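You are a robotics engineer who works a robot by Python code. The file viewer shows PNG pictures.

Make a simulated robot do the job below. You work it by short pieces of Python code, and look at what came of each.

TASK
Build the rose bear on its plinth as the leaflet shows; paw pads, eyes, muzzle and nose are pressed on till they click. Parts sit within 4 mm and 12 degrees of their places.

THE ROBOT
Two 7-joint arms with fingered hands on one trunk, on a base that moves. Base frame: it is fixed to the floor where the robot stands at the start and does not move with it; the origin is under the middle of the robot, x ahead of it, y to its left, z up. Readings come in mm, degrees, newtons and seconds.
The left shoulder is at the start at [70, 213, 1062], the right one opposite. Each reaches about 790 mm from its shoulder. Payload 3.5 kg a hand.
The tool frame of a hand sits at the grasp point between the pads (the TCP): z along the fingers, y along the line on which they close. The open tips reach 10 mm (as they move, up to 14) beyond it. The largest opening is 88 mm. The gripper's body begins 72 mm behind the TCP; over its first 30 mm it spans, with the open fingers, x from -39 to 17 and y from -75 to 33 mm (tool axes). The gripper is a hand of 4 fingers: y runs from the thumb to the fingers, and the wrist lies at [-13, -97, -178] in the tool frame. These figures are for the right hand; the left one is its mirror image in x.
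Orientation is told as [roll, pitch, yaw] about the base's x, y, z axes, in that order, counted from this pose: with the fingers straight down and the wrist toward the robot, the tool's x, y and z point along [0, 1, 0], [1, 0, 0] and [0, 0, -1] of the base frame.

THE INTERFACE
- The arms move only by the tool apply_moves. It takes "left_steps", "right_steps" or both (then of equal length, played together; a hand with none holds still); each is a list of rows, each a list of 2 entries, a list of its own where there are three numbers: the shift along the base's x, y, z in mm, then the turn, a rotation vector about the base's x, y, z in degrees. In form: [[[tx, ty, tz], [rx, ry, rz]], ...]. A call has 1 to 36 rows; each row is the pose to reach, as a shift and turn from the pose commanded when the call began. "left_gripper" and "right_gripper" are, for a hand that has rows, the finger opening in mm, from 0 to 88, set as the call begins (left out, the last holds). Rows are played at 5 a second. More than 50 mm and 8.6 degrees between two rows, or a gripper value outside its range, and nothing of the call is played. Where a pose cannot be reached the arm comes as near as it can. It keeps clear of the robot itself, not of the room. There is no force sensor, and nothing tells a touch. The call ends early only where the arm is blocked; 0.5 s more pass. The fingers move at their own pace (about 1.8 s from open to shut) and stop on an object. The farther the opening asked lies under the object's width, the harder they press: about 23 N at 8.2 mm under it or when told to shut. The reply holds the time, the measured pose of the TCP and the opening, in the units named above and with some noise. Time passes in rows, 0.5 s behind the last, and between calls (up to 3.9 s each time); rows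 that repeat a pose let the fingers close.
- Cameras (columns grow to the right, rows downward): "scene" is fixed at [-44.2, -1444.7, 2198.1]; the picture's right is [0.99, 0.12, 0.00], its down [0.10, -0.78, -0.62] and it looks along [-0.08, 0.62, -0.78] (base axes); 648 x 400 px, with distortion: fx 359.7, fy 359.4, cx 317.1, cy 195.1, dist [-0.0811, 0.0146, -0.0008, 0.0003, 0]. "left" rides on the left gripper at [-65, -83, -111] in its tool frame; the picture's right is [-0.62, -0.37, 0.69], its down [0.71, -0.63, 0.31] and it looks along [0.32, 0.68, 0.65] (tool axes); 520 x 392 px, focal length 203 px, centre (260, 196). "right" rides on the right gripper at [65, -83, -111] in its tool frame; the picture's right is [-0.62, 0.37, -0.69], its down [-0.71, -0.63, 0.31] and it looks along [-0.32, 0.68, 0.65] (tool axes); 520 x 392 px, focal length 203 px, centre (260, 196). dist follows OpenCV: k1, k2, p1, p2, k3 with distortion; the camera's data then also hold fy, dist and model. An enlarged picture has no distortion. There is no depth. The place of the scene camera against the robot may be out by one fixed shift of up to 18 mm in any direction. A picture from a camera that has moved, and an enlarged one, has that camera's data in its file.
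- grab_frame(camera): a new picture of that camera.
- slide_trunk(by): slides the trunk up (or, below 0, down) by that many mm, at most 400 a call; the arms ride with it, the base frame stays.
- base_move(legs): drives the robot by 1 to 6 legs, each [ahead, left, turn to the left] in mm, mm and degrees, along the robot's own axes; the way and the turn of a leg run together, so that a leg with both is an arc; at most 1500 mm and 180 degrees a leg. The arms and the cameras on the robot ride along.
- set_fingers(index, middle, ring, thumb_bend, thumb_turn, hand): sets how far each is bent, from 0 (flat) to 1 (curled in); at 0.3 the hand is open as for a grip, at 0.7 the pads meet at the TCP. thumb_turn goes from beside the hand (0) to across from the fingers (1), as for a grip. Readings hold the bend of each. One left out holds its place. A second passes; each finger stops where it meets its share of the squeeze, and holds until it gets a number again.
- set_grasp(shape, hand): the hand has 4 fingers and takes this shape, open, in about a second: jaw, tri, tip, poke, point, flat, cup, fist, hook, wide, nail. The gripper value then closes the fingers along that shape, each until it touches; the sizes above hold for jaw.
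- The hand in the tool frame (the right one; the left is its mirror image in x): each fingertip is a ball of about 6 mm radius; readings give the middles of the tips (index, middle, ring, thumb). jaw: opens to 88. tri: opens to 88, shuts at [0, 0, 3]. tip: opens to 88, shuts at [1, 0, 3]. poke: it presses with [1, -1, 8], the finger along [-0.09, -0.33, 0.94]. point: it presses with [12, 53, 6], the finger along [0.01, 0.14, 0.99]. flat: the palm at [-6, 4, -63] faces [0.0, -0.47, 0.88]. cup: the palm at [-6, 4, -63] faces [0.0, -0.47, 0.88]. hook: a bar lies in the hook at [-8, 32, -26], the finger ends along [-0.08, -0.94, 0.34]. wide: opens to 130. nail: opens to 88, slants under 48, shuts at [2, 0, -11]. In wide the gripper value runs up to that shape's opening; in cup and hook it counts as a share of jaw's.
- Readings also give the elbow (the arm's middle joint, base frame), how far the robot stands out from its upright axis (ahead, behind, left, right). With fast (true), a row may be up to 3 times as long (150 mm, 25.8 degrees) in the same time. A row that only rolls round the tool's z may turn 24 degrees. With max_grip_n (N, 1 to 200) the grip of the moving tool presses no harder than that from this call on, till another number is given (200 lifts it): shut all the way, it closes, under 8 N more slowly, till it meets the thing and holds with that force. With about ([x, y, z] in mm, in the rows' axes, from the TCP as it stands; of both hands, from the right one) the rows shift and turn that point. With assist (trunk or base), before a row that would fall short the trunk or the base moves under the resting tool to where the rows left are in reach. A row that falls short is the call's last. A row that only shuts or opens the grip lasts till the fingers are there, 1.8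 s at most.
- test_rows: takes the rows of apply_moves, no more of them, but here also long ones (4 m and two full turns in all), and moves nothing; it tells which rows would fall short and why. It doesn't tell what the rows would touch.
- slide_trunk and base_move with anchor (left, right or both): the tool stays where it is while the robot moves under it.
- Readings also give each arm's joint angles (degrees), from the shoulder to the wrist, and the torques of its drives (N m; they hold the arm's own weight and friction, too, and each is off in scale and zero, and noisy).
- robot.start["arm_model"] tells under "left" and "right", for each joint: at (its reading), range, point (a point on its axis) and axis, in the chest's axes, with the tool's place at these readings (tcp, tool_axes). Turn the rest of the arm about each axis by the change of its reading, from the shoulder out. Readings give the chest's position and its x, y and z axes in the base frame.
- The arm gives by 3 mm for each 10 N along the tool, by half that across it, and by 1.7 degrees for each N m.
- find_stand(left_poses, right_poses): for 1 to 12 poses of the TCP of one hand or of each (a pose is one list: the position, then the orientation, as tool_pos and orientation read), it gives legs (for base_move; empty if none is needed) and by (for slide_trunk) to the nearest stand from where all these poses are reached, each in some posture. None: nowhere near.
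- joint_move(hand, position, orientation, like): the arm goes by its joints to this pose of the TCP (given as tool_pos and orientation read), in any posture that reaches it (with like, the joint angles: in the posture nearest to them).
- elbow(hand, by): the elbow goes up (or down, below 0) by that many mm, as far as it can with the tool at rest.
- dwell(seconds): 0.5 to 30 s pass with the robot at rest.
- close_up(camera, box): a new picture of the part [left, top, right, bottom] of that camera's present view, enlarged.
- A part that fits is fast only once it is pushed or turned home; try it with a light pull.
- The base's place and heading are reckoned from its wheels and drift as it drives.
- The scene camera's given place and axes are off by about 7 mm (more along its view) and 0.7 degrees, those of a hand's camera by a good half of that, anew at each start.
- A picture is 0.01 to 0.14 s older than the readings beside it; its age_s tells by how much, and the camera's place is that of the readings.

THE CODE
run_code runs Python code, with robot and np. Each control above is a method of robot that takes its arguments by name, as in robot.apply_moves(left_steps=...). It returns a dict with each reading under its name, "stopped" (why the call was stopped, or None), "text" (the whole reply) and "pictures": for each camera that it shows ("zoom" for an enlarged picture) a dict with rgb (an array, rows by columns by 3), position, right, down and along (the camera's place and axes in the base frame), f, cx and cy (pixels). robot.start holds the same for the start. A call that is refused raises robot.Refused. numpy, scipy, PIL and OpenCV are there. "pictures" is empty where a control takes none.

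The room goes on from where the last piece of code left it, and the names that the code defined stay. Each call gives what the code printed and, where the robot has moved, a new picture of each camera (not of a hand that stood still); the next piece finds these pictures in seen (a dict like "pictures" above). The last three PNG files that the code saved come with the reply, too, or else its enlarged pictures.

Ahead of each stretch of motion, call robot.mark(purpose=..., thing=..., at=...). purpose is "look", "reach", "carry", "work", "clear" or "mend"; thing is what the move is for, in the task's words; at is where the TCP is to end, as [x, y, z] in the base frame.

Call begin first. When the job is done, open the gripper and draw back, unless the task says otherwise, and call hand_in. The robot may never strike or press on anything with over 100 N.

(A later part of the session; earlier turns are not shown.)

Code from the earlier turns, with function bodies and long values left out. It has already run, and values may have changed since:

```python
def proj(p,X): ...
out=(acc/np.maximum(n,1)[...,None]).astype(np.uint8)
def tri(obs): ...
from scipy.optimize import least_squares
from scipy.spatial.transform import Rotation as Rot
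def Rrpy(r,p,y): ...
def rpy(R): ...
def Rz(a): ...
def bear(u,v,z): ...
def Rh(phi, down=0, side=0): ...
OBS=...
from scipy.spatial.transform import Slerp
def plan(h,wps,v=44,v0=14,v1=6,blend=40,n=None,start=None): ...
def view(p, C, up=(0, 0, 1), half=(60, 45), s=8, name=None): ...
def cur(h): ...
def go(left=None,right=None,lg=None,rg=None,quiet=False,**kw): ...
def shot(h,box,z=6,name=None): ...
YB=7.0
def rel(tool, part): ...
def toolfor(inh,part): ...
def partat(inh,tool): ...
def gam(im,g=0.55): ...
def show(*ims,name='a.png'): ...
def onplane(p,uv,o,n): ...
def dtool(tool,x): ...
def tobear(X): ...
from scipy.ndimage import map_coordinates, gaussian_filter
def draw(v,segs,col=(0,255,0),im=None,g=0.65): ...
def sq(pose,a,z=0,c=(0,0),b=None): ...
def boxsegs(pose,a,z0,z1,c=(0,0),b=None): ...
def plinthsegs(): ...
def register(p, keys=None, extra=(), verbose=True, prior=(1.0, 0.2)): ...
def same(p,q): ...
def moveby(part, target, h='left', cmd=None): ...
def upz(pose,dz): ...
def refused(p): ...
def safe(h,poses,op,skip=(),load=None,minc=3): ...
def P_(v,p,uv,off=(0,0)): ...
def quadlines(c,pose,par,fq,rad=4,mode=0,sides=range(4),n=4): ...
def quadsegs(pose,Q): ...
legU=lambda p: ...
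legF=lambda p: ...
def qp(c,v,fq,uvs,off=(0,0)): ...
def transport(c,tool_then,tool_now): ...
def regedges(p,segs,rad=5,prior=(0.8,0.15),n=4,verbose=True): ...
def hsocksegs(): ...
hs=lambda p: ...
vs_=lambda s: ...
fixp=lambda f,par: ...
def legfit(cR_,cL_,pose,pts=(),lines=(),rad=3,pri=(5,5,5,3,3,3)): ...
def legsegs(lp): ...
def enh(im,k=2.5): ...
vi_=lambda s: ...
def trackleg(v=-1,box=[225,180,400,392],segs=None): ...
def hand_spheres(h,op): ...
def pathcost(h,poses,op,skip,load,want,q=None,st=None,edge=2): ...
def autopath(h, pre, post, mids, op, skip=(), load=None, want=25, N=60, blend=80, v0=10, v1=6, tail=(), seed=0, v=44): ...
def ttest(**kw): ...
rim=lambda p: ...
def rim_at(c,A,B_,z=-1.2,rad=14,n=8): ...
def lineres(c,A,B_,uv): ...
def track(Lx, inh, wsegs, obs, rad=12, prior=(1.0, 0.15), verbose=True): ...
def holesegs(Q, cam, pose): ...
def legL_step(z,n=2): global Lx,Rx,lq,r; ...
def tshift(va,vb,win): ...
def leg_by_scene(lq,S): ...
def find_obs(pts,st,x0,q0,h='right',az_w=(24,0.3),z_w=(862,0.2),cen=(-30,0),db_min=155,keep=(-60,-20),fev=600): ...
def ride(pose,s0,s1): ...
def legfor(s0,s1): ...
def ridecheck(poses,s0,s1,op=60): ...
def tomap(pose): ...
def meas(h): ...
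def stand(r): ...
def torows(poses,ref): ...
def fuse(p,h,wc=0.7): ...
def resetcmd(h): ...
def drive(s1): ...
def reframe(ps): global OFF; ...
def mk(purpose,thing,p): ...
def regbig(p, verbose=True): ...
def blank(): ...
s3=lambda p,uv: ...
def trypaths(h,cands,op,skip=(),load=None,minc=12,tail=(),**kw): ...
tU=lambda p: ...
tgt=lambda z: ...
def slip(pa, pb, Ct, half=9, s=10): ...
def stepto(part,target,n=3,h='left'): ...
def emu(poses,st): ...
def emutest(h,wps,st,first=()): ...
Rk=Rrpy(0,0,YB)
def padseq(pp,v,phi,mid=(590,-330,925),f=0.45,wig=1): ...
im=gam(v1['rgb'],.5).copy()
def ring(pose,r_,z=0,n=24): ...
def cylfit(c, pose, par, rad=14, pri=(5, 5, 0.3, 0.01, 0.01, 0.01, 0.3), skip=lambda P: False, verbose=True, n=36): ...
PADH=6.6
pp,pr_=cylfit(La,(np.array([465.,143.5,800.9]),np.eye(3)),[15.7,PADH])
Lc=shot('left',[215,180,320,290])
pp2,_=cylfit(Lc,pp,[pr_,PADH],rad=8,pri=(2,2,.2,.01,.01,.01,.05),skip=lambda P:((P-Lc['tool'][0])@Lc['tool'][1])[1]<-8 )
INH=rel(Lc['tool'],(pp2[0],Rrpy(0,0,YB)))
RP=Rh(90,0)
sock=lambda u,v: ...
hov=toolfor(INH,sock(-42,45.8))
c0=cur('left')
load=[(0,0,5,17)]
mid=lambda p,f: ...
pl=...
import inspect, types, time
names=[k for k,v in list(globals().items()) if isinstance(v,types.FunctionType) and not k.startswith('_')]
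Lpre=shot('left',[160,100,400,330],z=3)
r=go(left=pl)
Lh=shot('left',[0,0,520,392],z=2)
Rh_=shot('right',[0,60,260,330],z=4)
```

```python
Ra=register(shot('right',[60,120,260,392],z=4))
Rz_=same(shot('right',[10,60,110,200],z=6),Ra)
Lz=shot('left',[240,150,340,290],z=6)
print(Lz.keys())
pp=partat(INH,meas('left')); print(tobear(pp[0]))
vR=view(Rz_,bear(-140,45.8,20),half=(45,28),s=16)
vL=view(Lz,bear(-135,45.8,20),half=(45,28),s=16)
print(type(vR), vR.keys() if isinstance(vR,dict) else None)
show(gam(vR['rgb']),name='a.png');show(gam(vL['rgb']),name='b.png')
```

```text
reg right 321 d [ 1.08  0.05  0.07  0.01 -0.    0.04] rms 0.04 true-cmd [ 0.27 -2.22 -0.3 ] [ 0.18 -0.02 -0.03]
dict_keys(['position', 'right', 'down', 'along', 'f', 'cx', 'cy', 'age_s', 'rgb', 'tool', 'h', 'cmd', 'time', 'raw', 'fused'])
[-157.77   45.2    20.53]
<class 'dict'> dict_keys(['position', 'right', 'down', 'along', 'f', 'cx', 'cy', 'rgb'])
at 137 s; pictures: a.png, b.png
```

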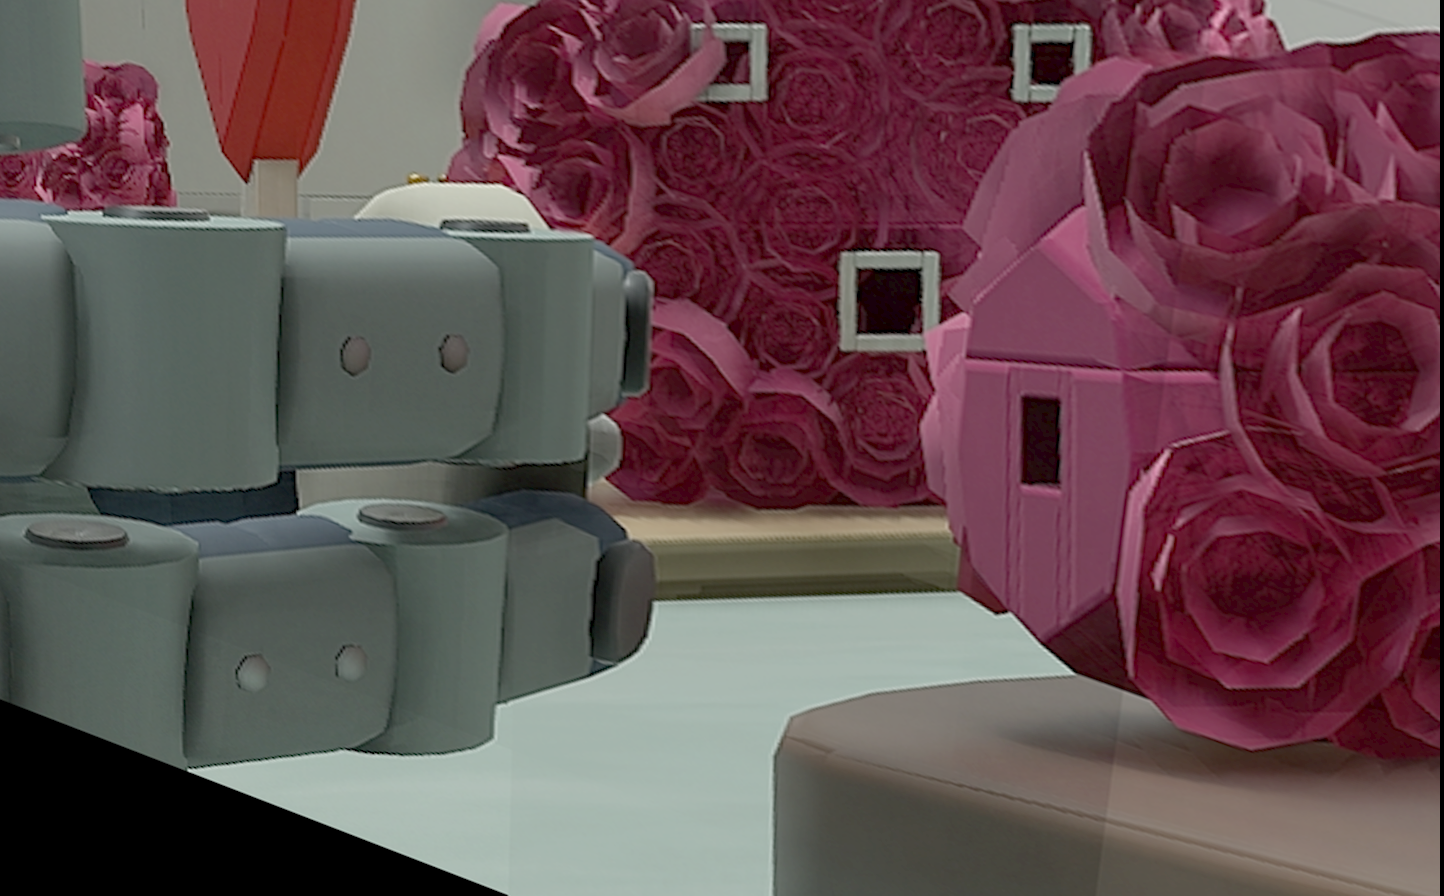

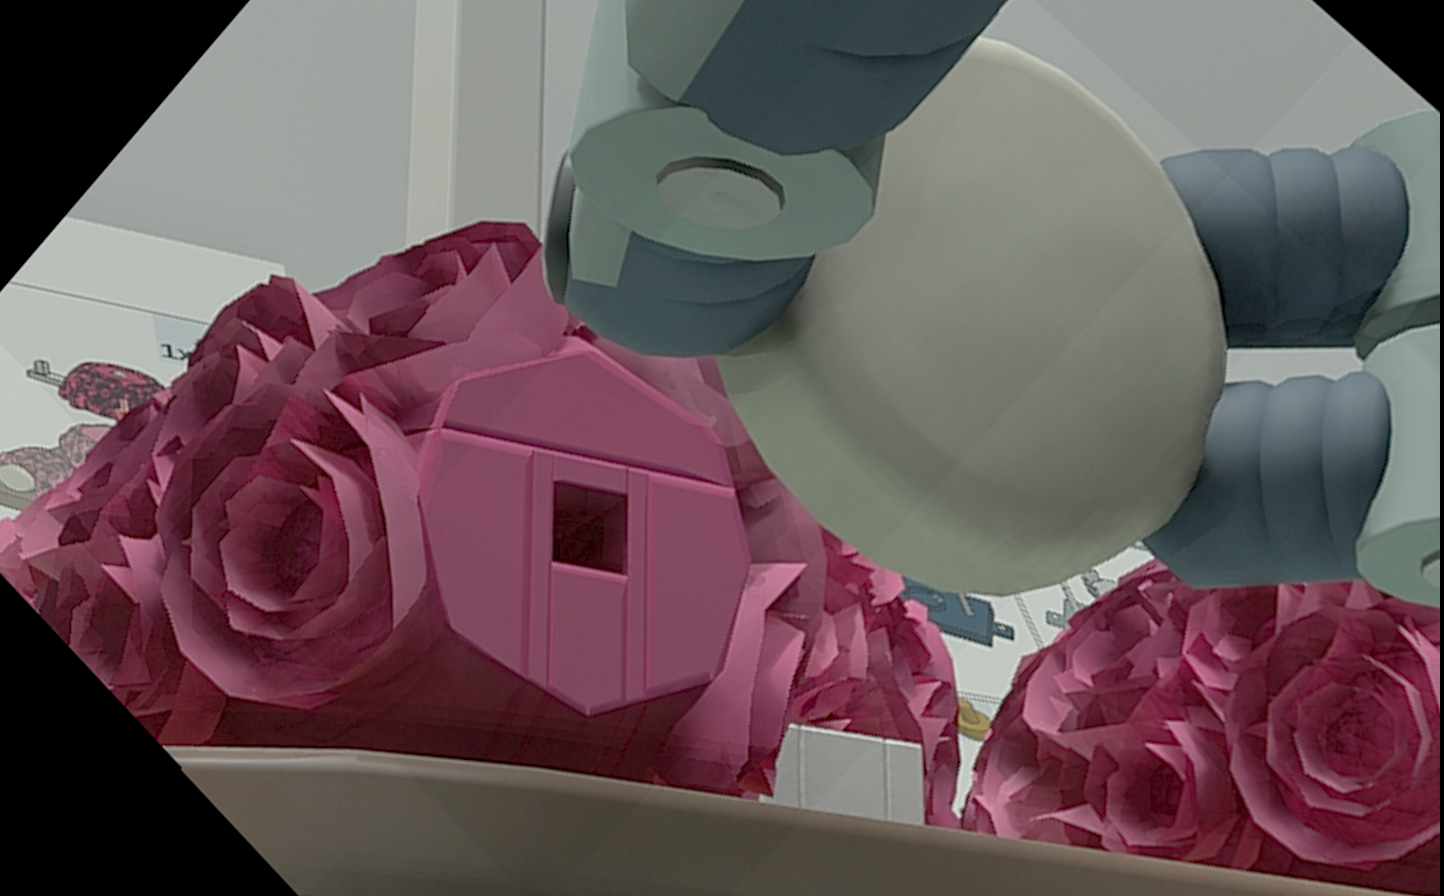

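```python
La=shot('left',[240,150,440,392],z=4)
try:
    Lr=register(La)
except Exception as e:
    print('fail',e); Lr=La
Lz2=same(Lz,Lr)
print('tool from reg',tobear(Lr['tool'][0]),'meas',tobear(meas('left')[0]),'cmd',tobear(cur('left')[0]))
def padsegs(pp,L=11,a=2.5):
    return ring(pp,15.5,0)+ring(pp,15.5,-PADH)+boxsegs(pp,a,0,L)
def socksegs(s,a=2.85): return sq(s,a,0)
s0=sock(0,45.8)
ppL=partat(INH,Lr['tool'])
vR=view(Rz_,bear(-140,45.8,20),half=(45,28),s=16)
vL=view(Lz2,bear(-135,45.8,20),half=(45,28),s=16)
sg=padsegs(ppL)+socksegs(s0)+plinthsegs()
show(draw(vR,sg),name='a.png');show(draw(vL,sg),name='b.png')
```

```text
reg left 101 d [1.19 0.37 0.11 0.15 0.1  0.03] rms 0.09 true-cmd [ 2.12  0.47 -0.01] [ 0.12  0.22 -0.06]
tool from reg [-162.59   44.41   20.26] meas [-163.18   43.65   20.72] cmd [-164.76   44.24   20.27]
at 137 s; pictures: a.png, b.png
```

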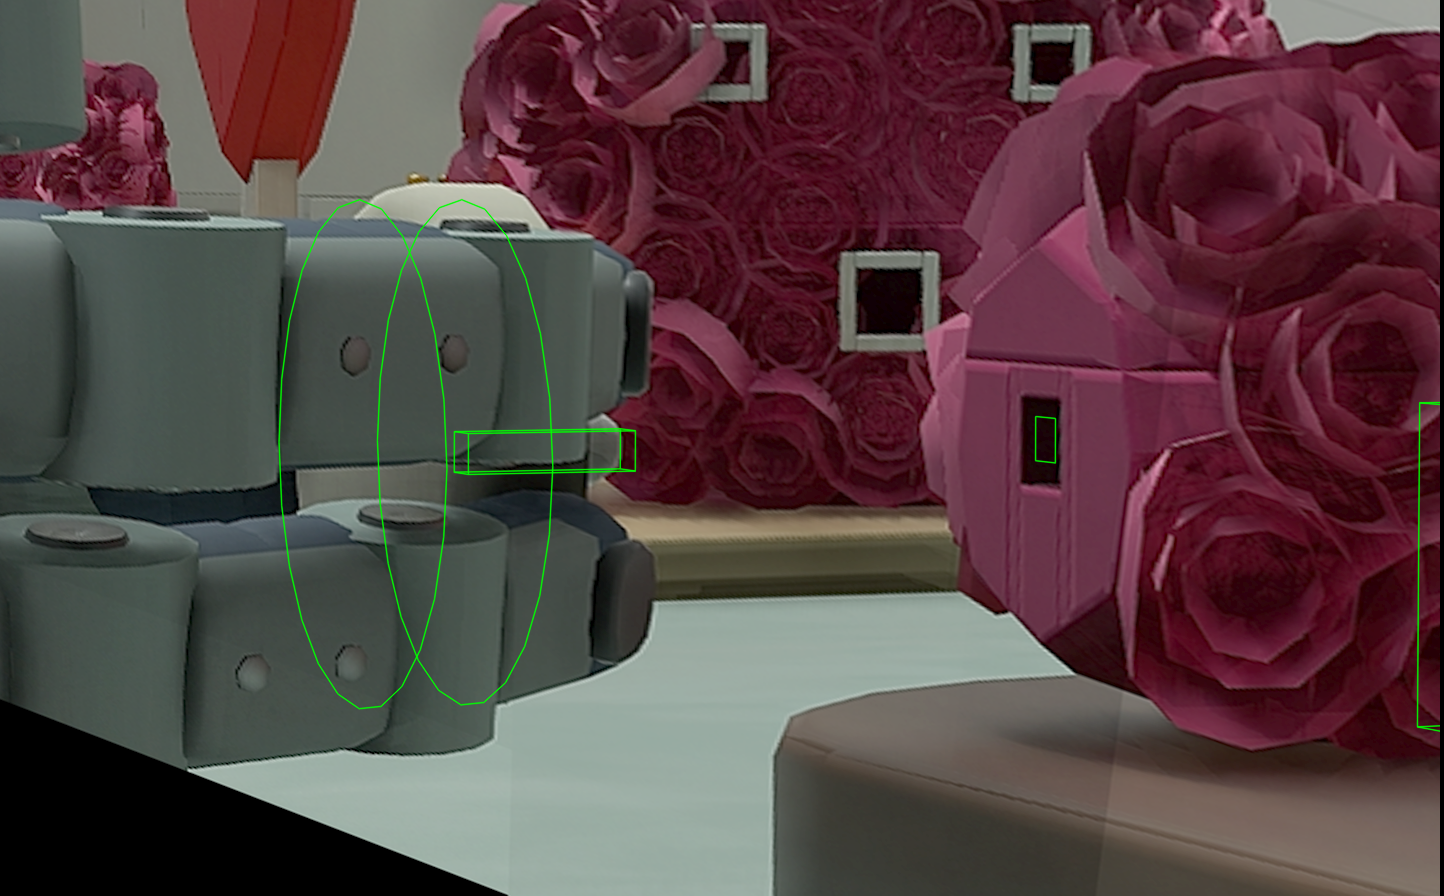

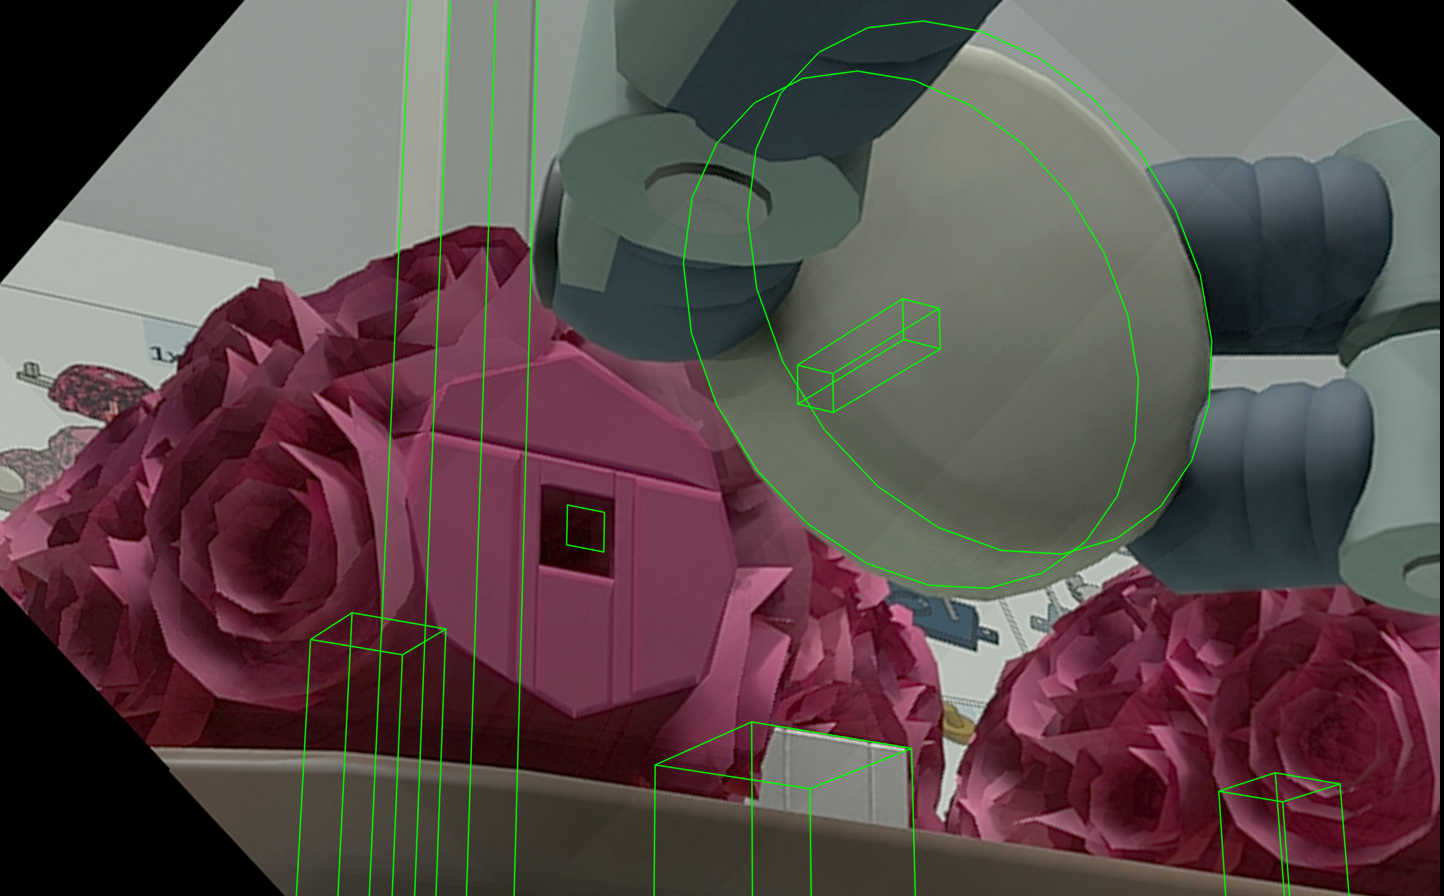

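```python
def socksegs(s,a=5.7): return sq(s,a,0)
def padsegs(pp,L=11,a=5,r_=15.5): return ring(pp,r_,0)+ring(pp,r_,-PADH)+boxsegs(pp,a,0,L)
cR=[(1021,396),(1060,399),(1060,486),(1021,483)]
cL=[(541,484),(615,499),(614,578),(540,565)]
X=[]
for a,b in zip(cR,cL):
    t=tri([(vR,a),(vL,b)])
    print(t if not isinstance(t,tuple) else (tobear(t[0]),t[1:]))
print(slip(Lpre,Lz,np.array([0,-1.5,0])))
print(INH)
```

```text
(array([-117.36,   49.23,   22.67]), (array([0.1, 0.1]),))
(array([-117.38,   43.55,   22.69]), (array([0.1, 0.1]),))
(array([-117.35,   43.53,   17.08]), (array([0.1, 0.1]),))
(array([-117.36,   49.16,   16.99]), (array([0.1, 0.1]),))
slip [-0.6  0.2] 0.62
0.6324555320336759
(array([-0.14, -1.56,  5.41]), array([[ 1.  , -0.  ,  0.01],
       [ 0.  ,  1.  ,  0.  ],
       [-0.01, -0.  ,  1.  ]]))
at 137 s; pictures: none, as the robot has not moved
```

```python
SL=(bear(-117.36,46.37,19.86),RP)
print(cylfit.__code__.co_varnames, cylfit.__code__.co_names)
out=cylfit(Lz2,ppL,[15.5])
print(out)
```

```text
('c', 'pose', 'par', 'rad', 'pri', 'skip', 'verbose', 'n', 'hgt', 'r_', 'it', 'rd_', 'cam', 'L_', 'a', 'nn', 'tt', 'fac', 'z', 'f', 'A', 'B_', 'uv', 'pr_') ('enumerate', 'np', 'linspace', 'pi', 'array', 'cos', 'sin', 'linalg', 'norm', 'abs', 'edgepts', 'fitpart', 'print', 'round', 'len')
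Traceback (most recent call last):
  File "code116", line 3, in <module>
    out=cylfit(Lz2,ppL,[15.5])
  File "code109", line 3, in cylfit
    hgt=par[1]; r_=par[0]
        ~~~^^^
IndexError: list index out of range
at 137 s; pictures: none, as the robot has not moved
```

```python
try:
    out=cylfit(Lz2,ppL,[15.5,PADH],rad=5,pri=(3,3,0.3,1,1,0.01,0.1,0.2))
    print(out)
except Exception as e:
    import traceback; traceback.print_exc()
# own silhouette fit
from scipy.spatial import ConvexHull
vL2=view(Lz2,ppL[0],half=(24,24),s=22)
show(gam(vL2['rgb']),name='a.png')
vR2=view(Rz_,ppL[0]+RP[:,2]*5,half=(18,18),s=28)
show(gam(vR2['rgb']),name='b.png')
```

```text
Traceback (most recent call last):
  File "code117", line 2, in <module>
    out=cylfit(Lz2,ppL,[15.5,PADH],rad=5,pri=(3,3,0.3,1,1,0.01,0.1,0.2))
  File "code109", line 14, in cylfit
    pose,pr_=fitpart(pose,[r_],[],L_,prior=pri,sig=1.0,verbose=False); r_=pr_[0]
             ~~~~~~~^^^^^^^^^^^^^^^^^^^^^^^^^^^^^^^^^^^^^^^^^^^^^^^^^
  File "code44", line 17, in fitpart
    s=least_squares(res,np.zeros(6+len(par0)),loss='soft_l1',f_scale=2); t,R=dtool(pose0,s.x[:6]); sd=np.sqrt(np.diag(np.linalg.inv(s.jac.T@s.jac)))
  File "code44", line 16, in res
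    return np.r_[o,x/np.array(prior,float)] if pri else np.array(o)*sig
                   ~^~~~~~~~~~~~~~~~~~~~~~
ValueError: operands could not be broadcast together with shapes (7,) (8,)
at 137 s; pictures: a.png, b.png
```

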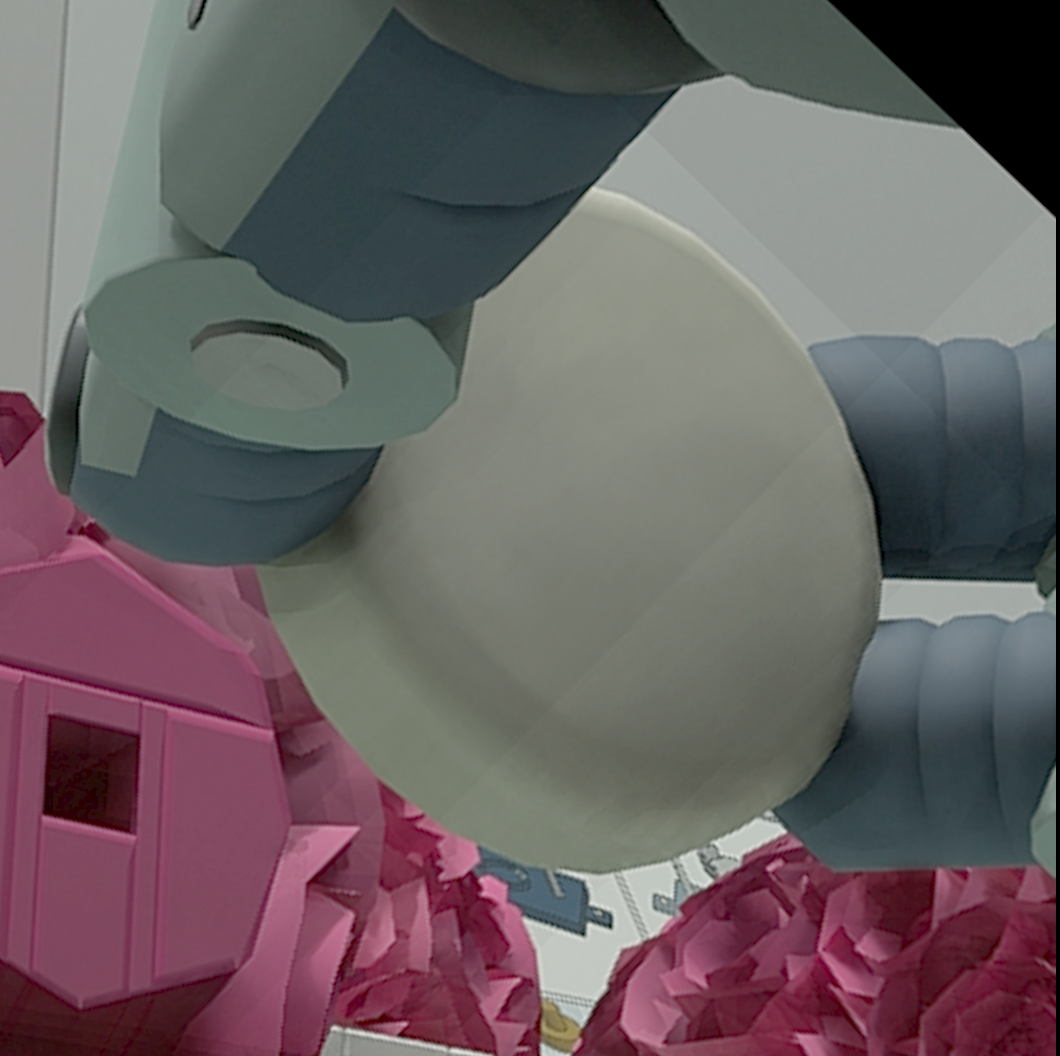

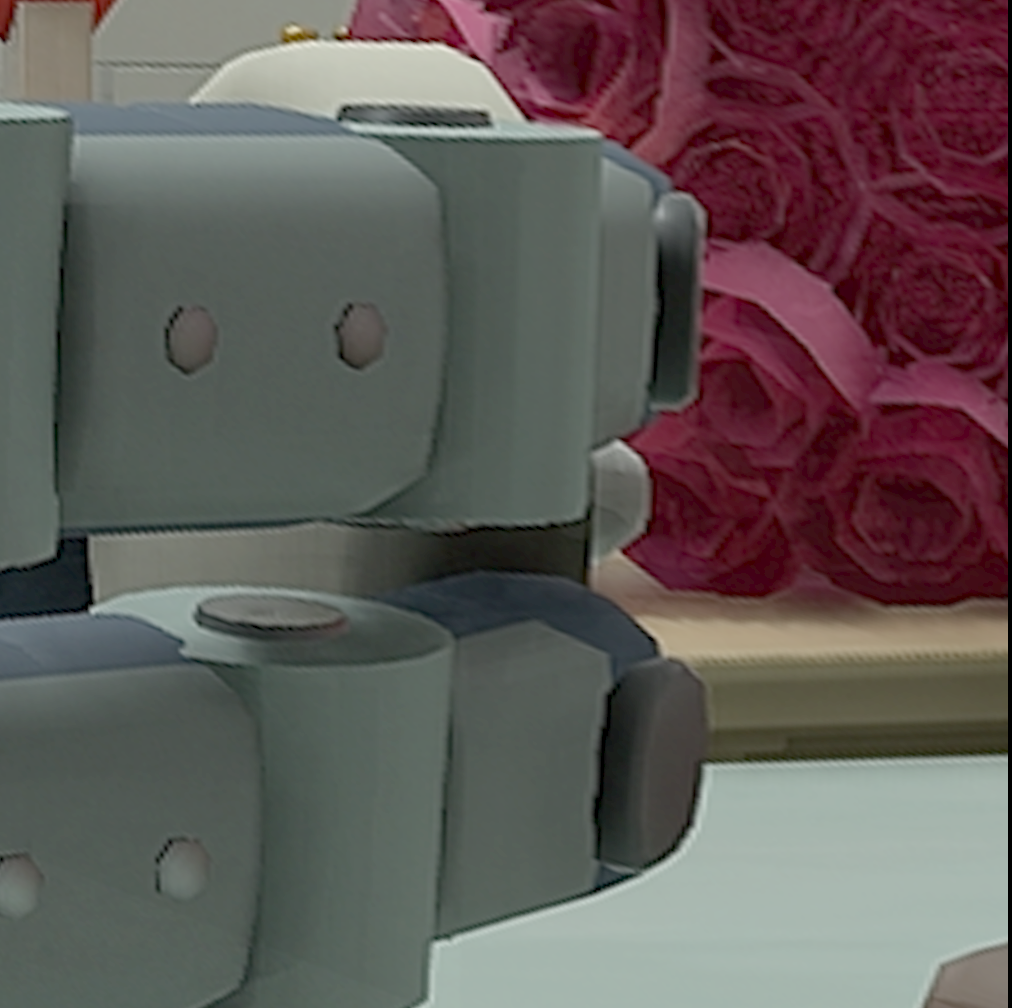

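```python
def outline_pts(v,pts,rad=10):
    # refine given approx outline points radially from centroid by max gradient
    im=v['rgb'].astype(float); im=np.stack([gaussian_filter(im[...,k],1.5) for k in range(3)],-1)
    pts=np.array(pts,float); c=pts.mean(0); o=[]
    for p in pts:
        n=(p-c)/np.linalg.norm(p-c); t=np.arange(-rad,rad+.01,.25)
        q=p[None]+t[:,None]*n
        s=np.stack([map_coordinates(im[...,k],[q[:,1],q[:,0]],order=1) for k in range(3)],-1)
        g=np.linalg.norm(np.gradient(s,axis=0),axis=1); o.append(q[np.argmax(g)])
    return np.array(o)
def silres(v,uv,P3):
    Q=np.array([proj(v,x) for x in P3]).reshape(-1,2); H=ConvexHull(Q)
    return (uv@H.equations[:,:2].T+H.equations[:,2]).max(1)
def revolve(pose,prof,n=72):
    a=np.linspace(0,2*np.pi,n,endpoint=False)
    return np.concatenate([pose[0]+(np.stack([r_*np.cos(a),r_*np.sin(a),0*a+z],1))@pose[1].T for r_,z in prof])
def projs(v,P3):
    d=np.asarray(P3)-v['position']; z=d@v['along']
    return np.stack([v['cx']+v['f']*(d@v['right'])/z, v['cy']+v['f']*(d@v['down'])/z],1)
def silres(v,uv,P3):
    H=ConvexHull(projs(v,P3)); return (uv@H.equations[:,:2].T+H.equations[:,2]).max(1)
ap=[(620,193),(690,228),(750,278),(795,330),(830,395),(862,470),(880,550),(878,610),(860,670),(846,730),(810,780),(740,826),(670,858),(600,873),(530,864),(460,835),(400,797),(340,738),(295,665),(268,600)]
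uvL=outline_pts(vL2,ap)
def padfit(pp0,verbose=True):
    def res(x):
        pose=dtool(pp0,x[:6]); r_=15.5+x[6]; h=PADH+x[7]
        P3=revolve(pose,[(r_,0),(r_,-h),(r_-2.5,-h-1.0),(0.1,-h-1.5)])
        a=silres(vL2,uvL,P3)/22/0.15
        tip=projs(vR2,[pose[0]+pose[1][:,2]*9])[0]
        Q=projs(vR2,P3)
        return np.r_[a,(tip[1]-503)/28/0.15,(Q[:,0].min()-88)/28/0.3,(Q[:,0].max()-590)/28/0.4,x/np.array([3,3,3,2,2,2,0.3,0.5])]
    s=least_squares(res,np.zeros(8)); sd=np.sqrt(np.diag(np.linalg.inv(s.jac.T@s.jac)))
    print(np.round(s.x,2),np.round(sd,2)); print(np.round(s.fun,1))
    return dtool(pp0,s.x[:6]),s.x
pf,xx=padfit(ppL)
print(tobear(pf[0]),tobear(pf[0]+10*pf[1][:,2]),tobear(ppL[0]))
print(rel(Lr['tool'],pf))
```

```text
[ 1.23 -0.79 -0.02  0.57 -0.1   1.32  0.11 -0.33] [0.26 0.13 0.12 1.86 0.77 0.54 0.14 0.27]
[-0.2  0.2 -0.9 -0.3  1.1  1.2  1.2  0.9 -3.  -1.9 -0.3  0.6  1.7  0.7  0.2 -0.6 -0.5 -0.6 -0.1  0.6  0.   0.6 -0.7  0.4 -0.3 -0.   0.3 -0.1  0.7  0.4 -0.7]
[-156.08   45.02   20.05] [-146.08   45.24   20.05] [-157.18   45.97   20.07]
(array([-0.15, -0.61,  6.52]), array([[ 1.  , -0.01,  0.01],
       [ 0.01,  1.  , -0.02],
       [-0.01,  0.02,  1.  ]]))
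at 137 s; pictures: none, as the robot has not moved
```

```python
INH1=rel(Lr['tool'],pf)
PEGL=10
def padtgt(S,gap,yaw=0,dv=0,dz=0):
    R=Rz(yaw)@S[1]
    return (S[0]-R[:,2]*gap+S[1][:,1]*0+Rz(YB)@np.array([0,dv,dz]),R)
# orientation: keep the roll about the peg, turn axis to socket axis
def axis_to(pose,ax):
    a=pose[1][:,2]; w=np.cross(a,ax); s=np.linalg.norm(w)
    return pose[1] if s<1e-9 else Rotation.from_rotvec(w/s*np.arcsin(s)).as_matrix()@pose[1]
from scipy.spatial.transform import Rotation
ax=Rz(YB-0.5)@np.array([1,0,0.]); Rt=axis_to(pf,ax)
tg=(SL[0]-ax*(PEGL+2.5),Rt)
cmd=moveby(pf,tg); print(tobear(cmd[0]),rpy(cmd[1]),tobear(cur('left')[0]))
mk('carry','paw pad',cmd[0])
r=go(left=plan('left',[cmd],v=12,v0=8,v1=3))
def look_pad():
    global Ra,Rz_,Lr,Lz2,vR,vL,vL2,vR2,ppL
    Ra=register(shot('right',[60,120,260,392],z=4))
    Rz_=same(shot('right',[10,60,110,200],z=6),Ra)
    Lr=register(shot('left',[240,150,440,392],z=4))
    Lz2=same(shot('left',[230,150,340,290],z=6),Lr)
    ppL=partat(INH1,Lr['tool'])
    print('pad',tobear(ppL[0]),'tip',tobear(ppL[0]+ppL[1][:,2]*PEGL),'meas',tobear(partat(INH1,meas('left'))[0]))
look_pad()
vR=view(Rz_,SL[0],half=(35,24),s=18); vL=view(Lz2,SL[0],half=(35,24),s=18)
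sg=padsegs(ppL,PEGL)+socksegs(SL)
show(draw(vR,sg),name='a.png');show(draw(vL,sg),name='b.png')
```

```text
[-138.56   45.96   20.08] [ 89.71  -0.05 -83.92] [-164.76   44.24   20.27]
t 138.3 left [ 504.86 -659.48  816.5 ] [89.6, 0.3, -84.3] err [ 1.78 -0.43 -0.06] [0.34 0.15 0.07] open 21.6 q [88, -16, 27, 94, 28, 95, -90] chest 1137.7
reg right 324 d [ 1.06  0.03  0.12  0.01 -0.    0.04] rms 0.05 true-cmd [ 0.32 -2.29 -0.32] [ 0.18 -0.02 -0.03]
reg left 72 d [ 0.25  1.13 -0.33  0.06  0.08  0.07] rms 0.1 true-cmd [ 1.13  1.23 -0.56] [0.33 0.22 0.16]
pad [-130.74   47.45   19.32] tip [-120.74   47.4    19.32] meas [-130.32   45.71   19.82]
at 138 s; pictures: scene, left, a.png, b.png
```

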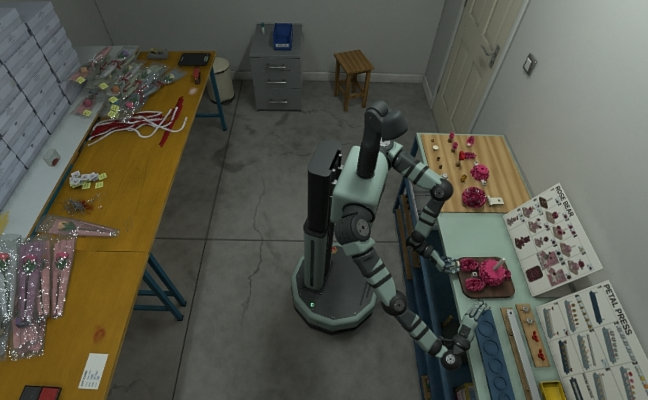

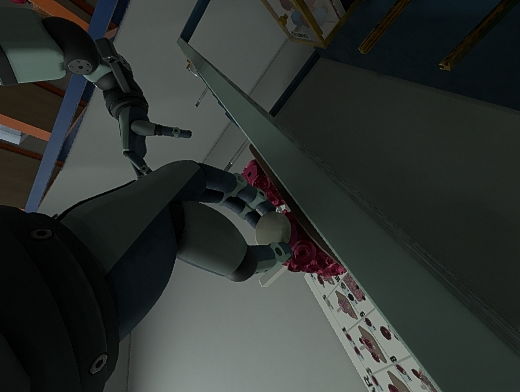

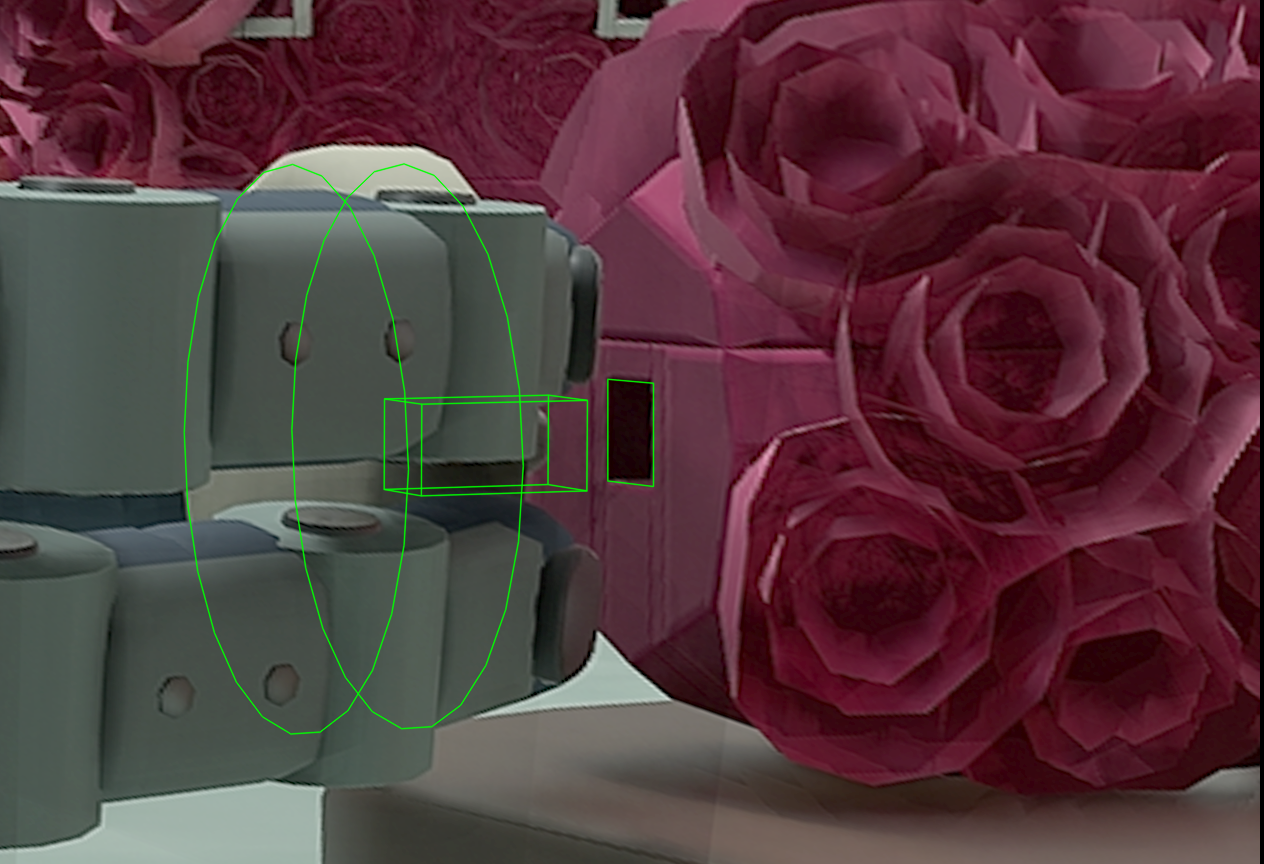

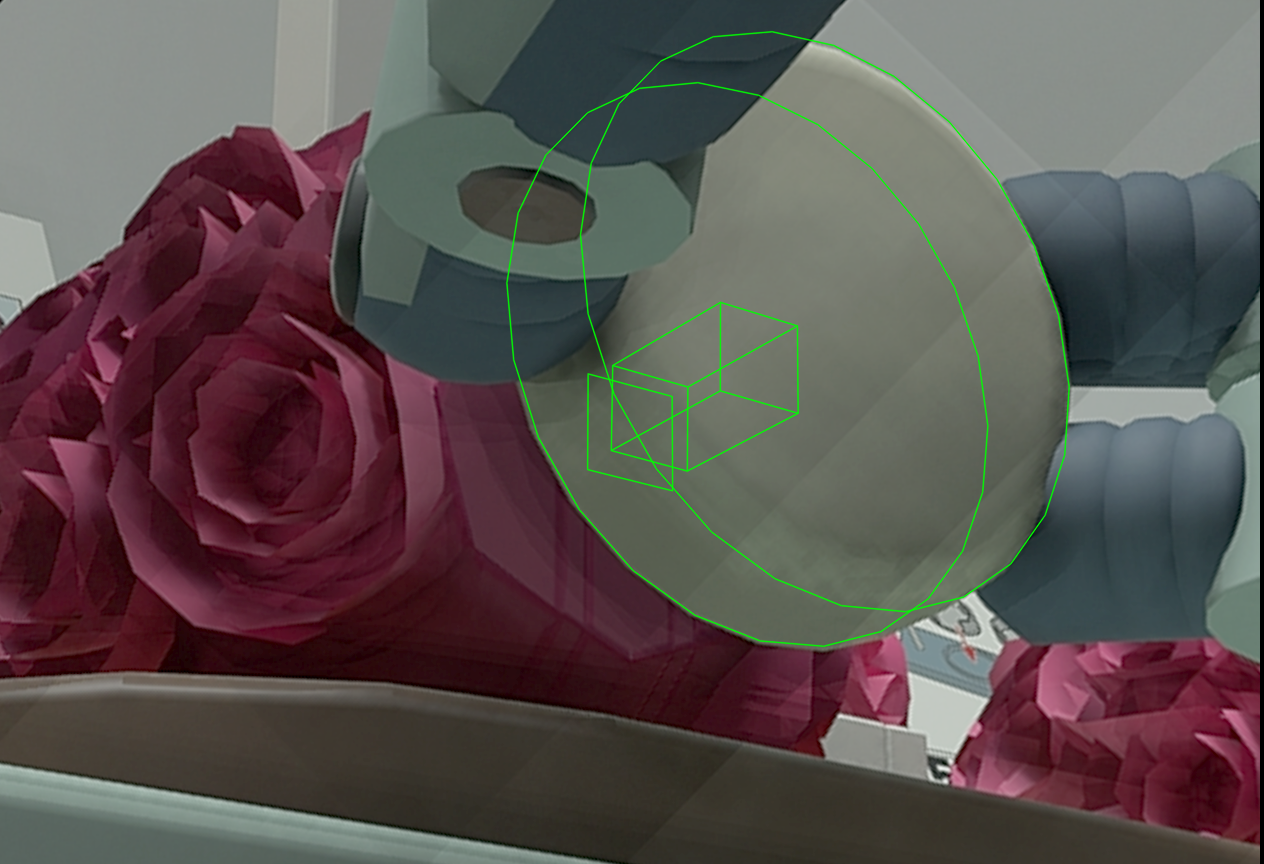

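```python
Lprev=same(Lz,register(La,verbose=False))
vP=view(Lprev,bear(-135,45.8,20),half=(45,28),s=16)
poly=[(405,499),(437,636),(575,716),(697,683),(735,564),(720,494)]
FP=[onplane(vP,uv,SL[0],ax) for uv in poly]
fs=[(FP[i],FP[i+1]) for i in range(len(FP)-1)]
vl=[(onplane(vP,a,SL[0],ax),onplane(vP,b,SL[0],ax)) for a,b in [((537,570),(534,685)),((613,580),(610,703)),((520,570),(516,675)),((633,580),(630,698))]]
vL=view(Lz2,SL[0]+[0,0,-5],half=(20,14),s=36)
im=draw(vL,fs+vl,g=0.4); show(im,name='a.png'); show(gam(vL['rgb'],0.4),name='b.png')
vR=view(Rz_,SL[0],half=(20,14),s=30); show(draw(vR,fs+vl),name='c.png')
```

```text
Traceback (most recent call last):
  File "code120", line 4, in <module>
    FP=[onplane(vP,uv,SL[0],ax) for uv in poly]
        ~~~~~~~^^^^^^^^^^^^^^^^
IndexError: too many indices for array: array is 1-dimensional, but 2 were indexed
at 138 s; pictures: none, as the robot has not moved
```

```python
def onp(v,uv,o,n): return onplane(v,np.array([uv],float),o,n)[0]
FP=[onp(vP,uv,SL[0],ax) for uv in poly]
fs=[(FP[i],FP[i+1]) for i in range(len(FP)-1)]
vl=[(onp(vP,a,SL[0],ax),onp(vP,b,SL[0],ax)) for a,b in [((537,570),(534,685)),((613,580),(610,703)),((520,570),(516,675)),((633,580),(630,698))]]
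vL=view(Lz2,SL[0]+[0,0,-5],half=(20,14),s=36)
im=draw(vL,fs+vl,g=0.4); show(im,name='a.png'); show(gam(vL['rgb'],0.4),name='b.png')
vR=view(Rz_,SL[0],half=(20,14),s=30); show(draw(vR,fs+vl),name='c.png')
```

```text
at 138 s; pictures: a.png, b.png, c.png
```

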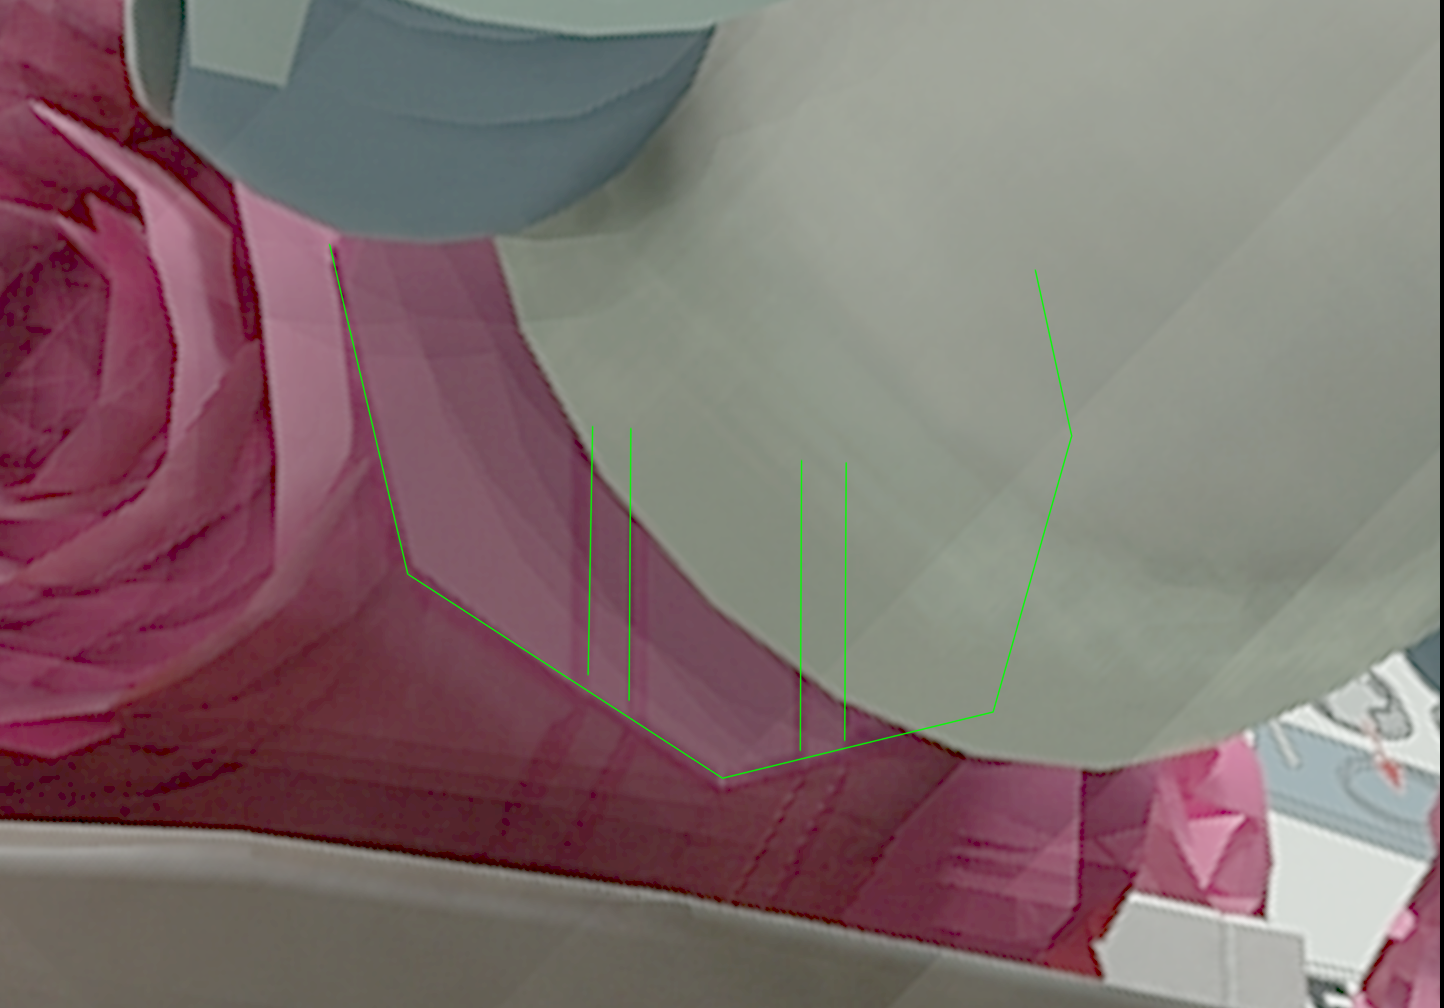

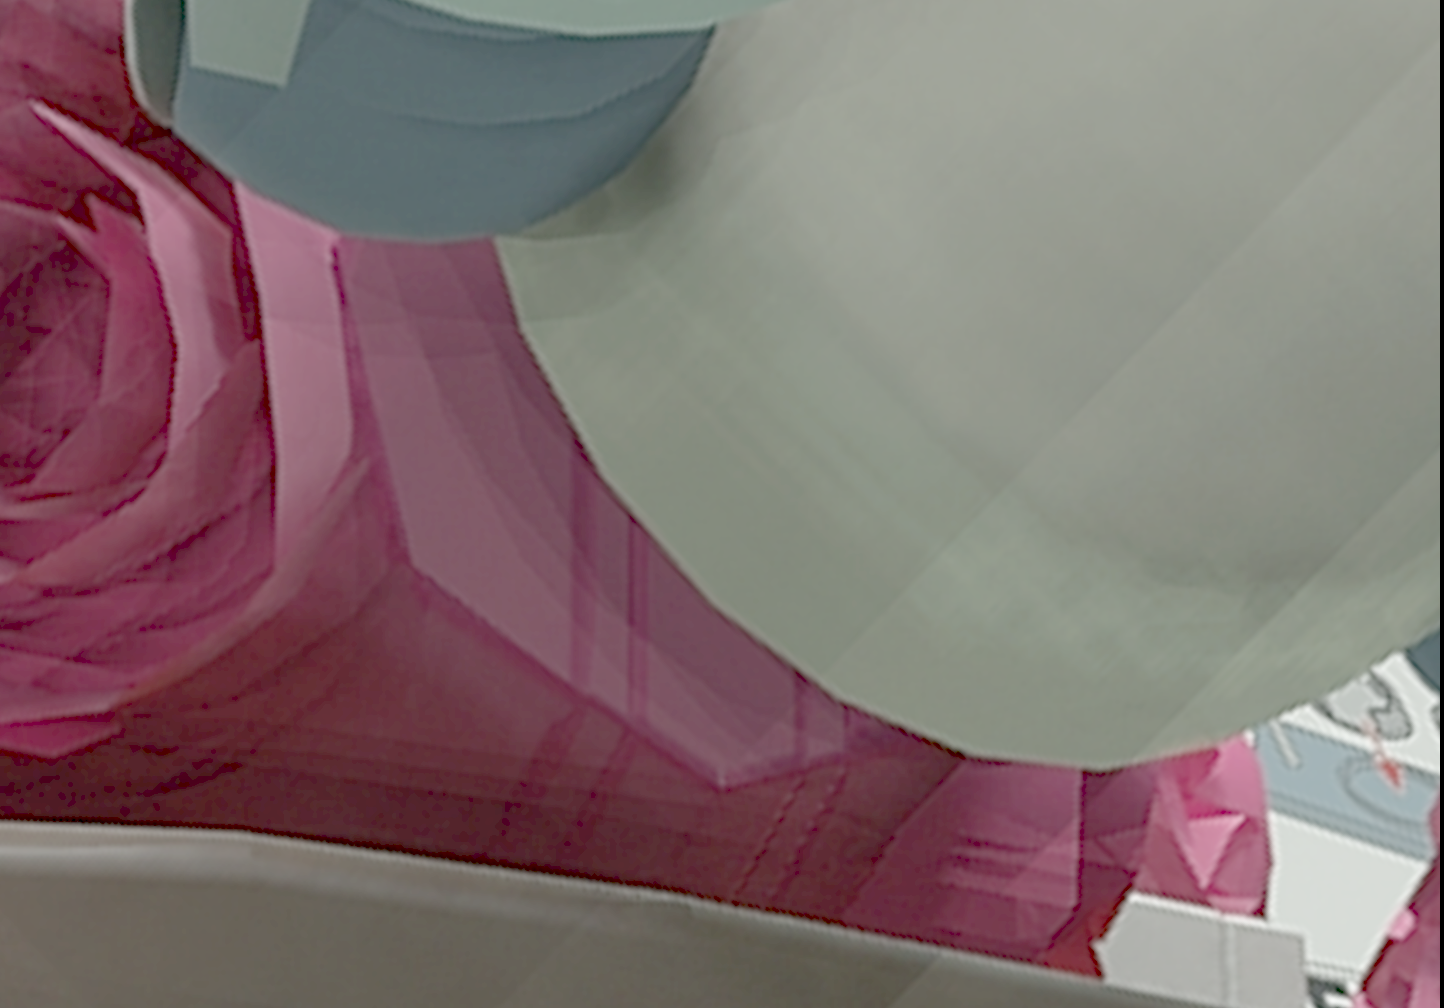

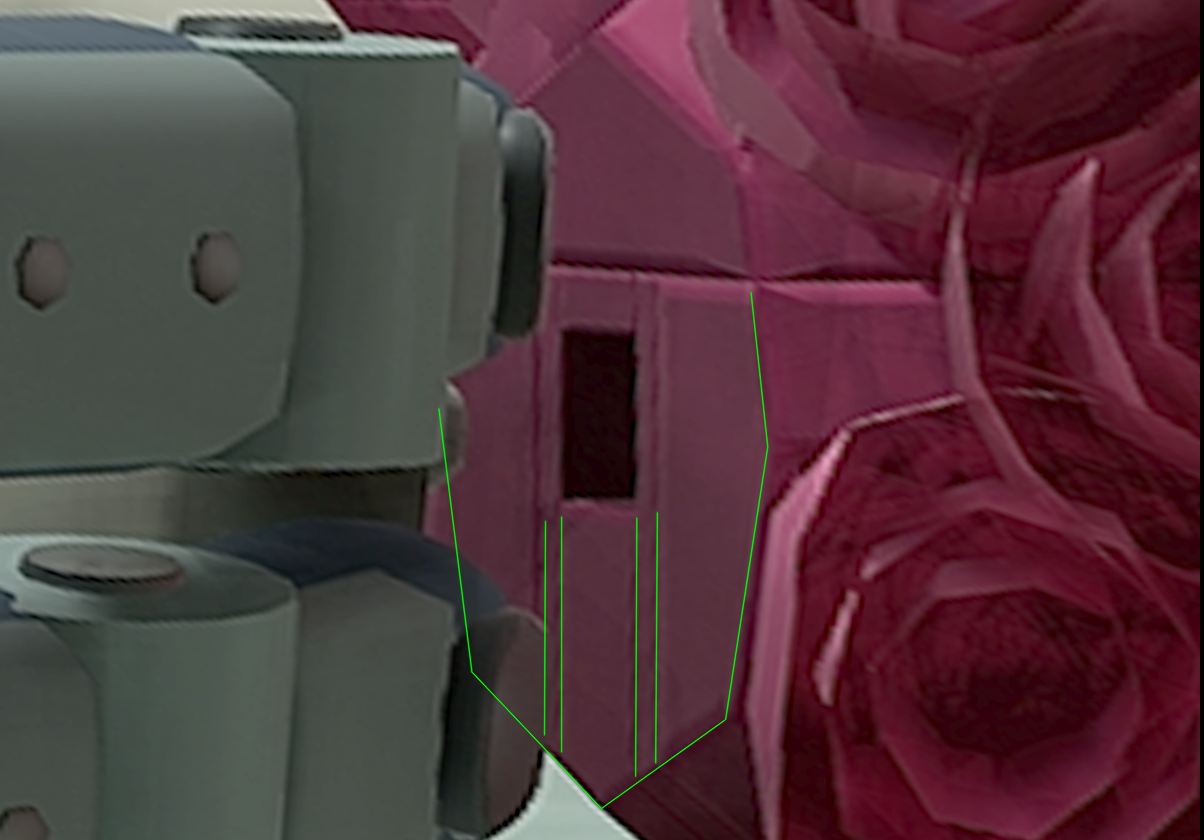

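```python
Lb=Lz2; Rb=Rz_
pn=(ppL[0]+[0,0,0.15],ppL[1])
c1=moveby(pn,(SL[0]-ax*11.5,pn[1])); c2=moveby(pn,(SL[0]-ax*7.5,pn[1])); c3=moveby(pn,(SL[0]-ax*4.5,pn[1]));c4=moveby(pn,(SL[0]-ax*2,pn[1]))
mk('work','paw pad',c4[0])
r=go(left=[c1,c2,c3,c4])
def look_pad():
    global Ra,Rz_,Lr,Lz2,vR,vL,vL2,vR2,ppL
    Ra=register(shot('right',[60,120,260,392],z=4))
    Rz_=same(shot('right',[10,60,130,220],z=6),Ra)
    Lr=register(shot('left',[240,150,440,392],z=4))
    Lz2=same(shot('left',[230,150,340,290],z=6),Lr)
    ppL=partat(INH1,Lr['tool'])
    print('pad',tobear(ppL[0]),'tip',tobear(ppL[0]+ppL[1][:,2]*PEGL),'meas',tobear(partat(INH1,meas('left'))[0]))
look_pad(); print(r['left']['joint_torques'] if 'left' in r and isinstance(r['left'],dict) and 'joint_torques' in r['left'] else list(r.keys()))
vR=view(Rz_,SL[0],half=(35,24),s=18); vL=view(Lz2,SL[0],half=(35,24),s=18)
sg=padsegs(ppL,PEGL)+socksegs(SL)+fs
show(draw(vR,sg),name='a.png');show(draw(vL,sg),name='b.png')
```

```text
t 139.4 left [ 514.56 -659.6   816.5 ] [89.6, 0.3, -84.2] err [ 0.06 -1.05 -0.45] [0.34 0.15 0.17] open 21.6 q [88, -17, 26, 92, 28, 93, -89] chest 1137.7
reg right 321 d [ 1.07  0.01  0.1   0.01 -0.    0.03] rms 0.05 true-cmd [ 0.3  -2.31 -0.31] [ 0.18 -0.01 -0.03]
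reg left 54 d [0.54 0.72 0.54 0.05 0.04 0.02] rms 0.1 true-cmd [ 0.79  0.13 -0.05] [0.32 0.21 0.19]
pad [-119.85   45.35   20.22] tip [-109.85   45.31   20.23] meas [-120.73   44.28   19.82]
['stopped', 'text', 'time_s', 'left_tool_pos', 'left_orientation', 'left_opening', 'left_shape', 'left_bend', 'left_fingertips', 'left_joint angles', 'left_joint torques', 'left_elbow', 'right_tool_pos', 'right_orientation', 'right_opening', 'right_shape', 'right_bend', 'right_fingertips', 'right_joint angles', 'right_joint torques', 'right_elbow', "left joints allow a turn about the tool's z of", 'trunk travel left (down, up)', 'robot x, y, heading', 'stands out', 'chest position', 'chest axes', 'pictures']
at 139 s; pictures: scene, left, a.png, b.png
```

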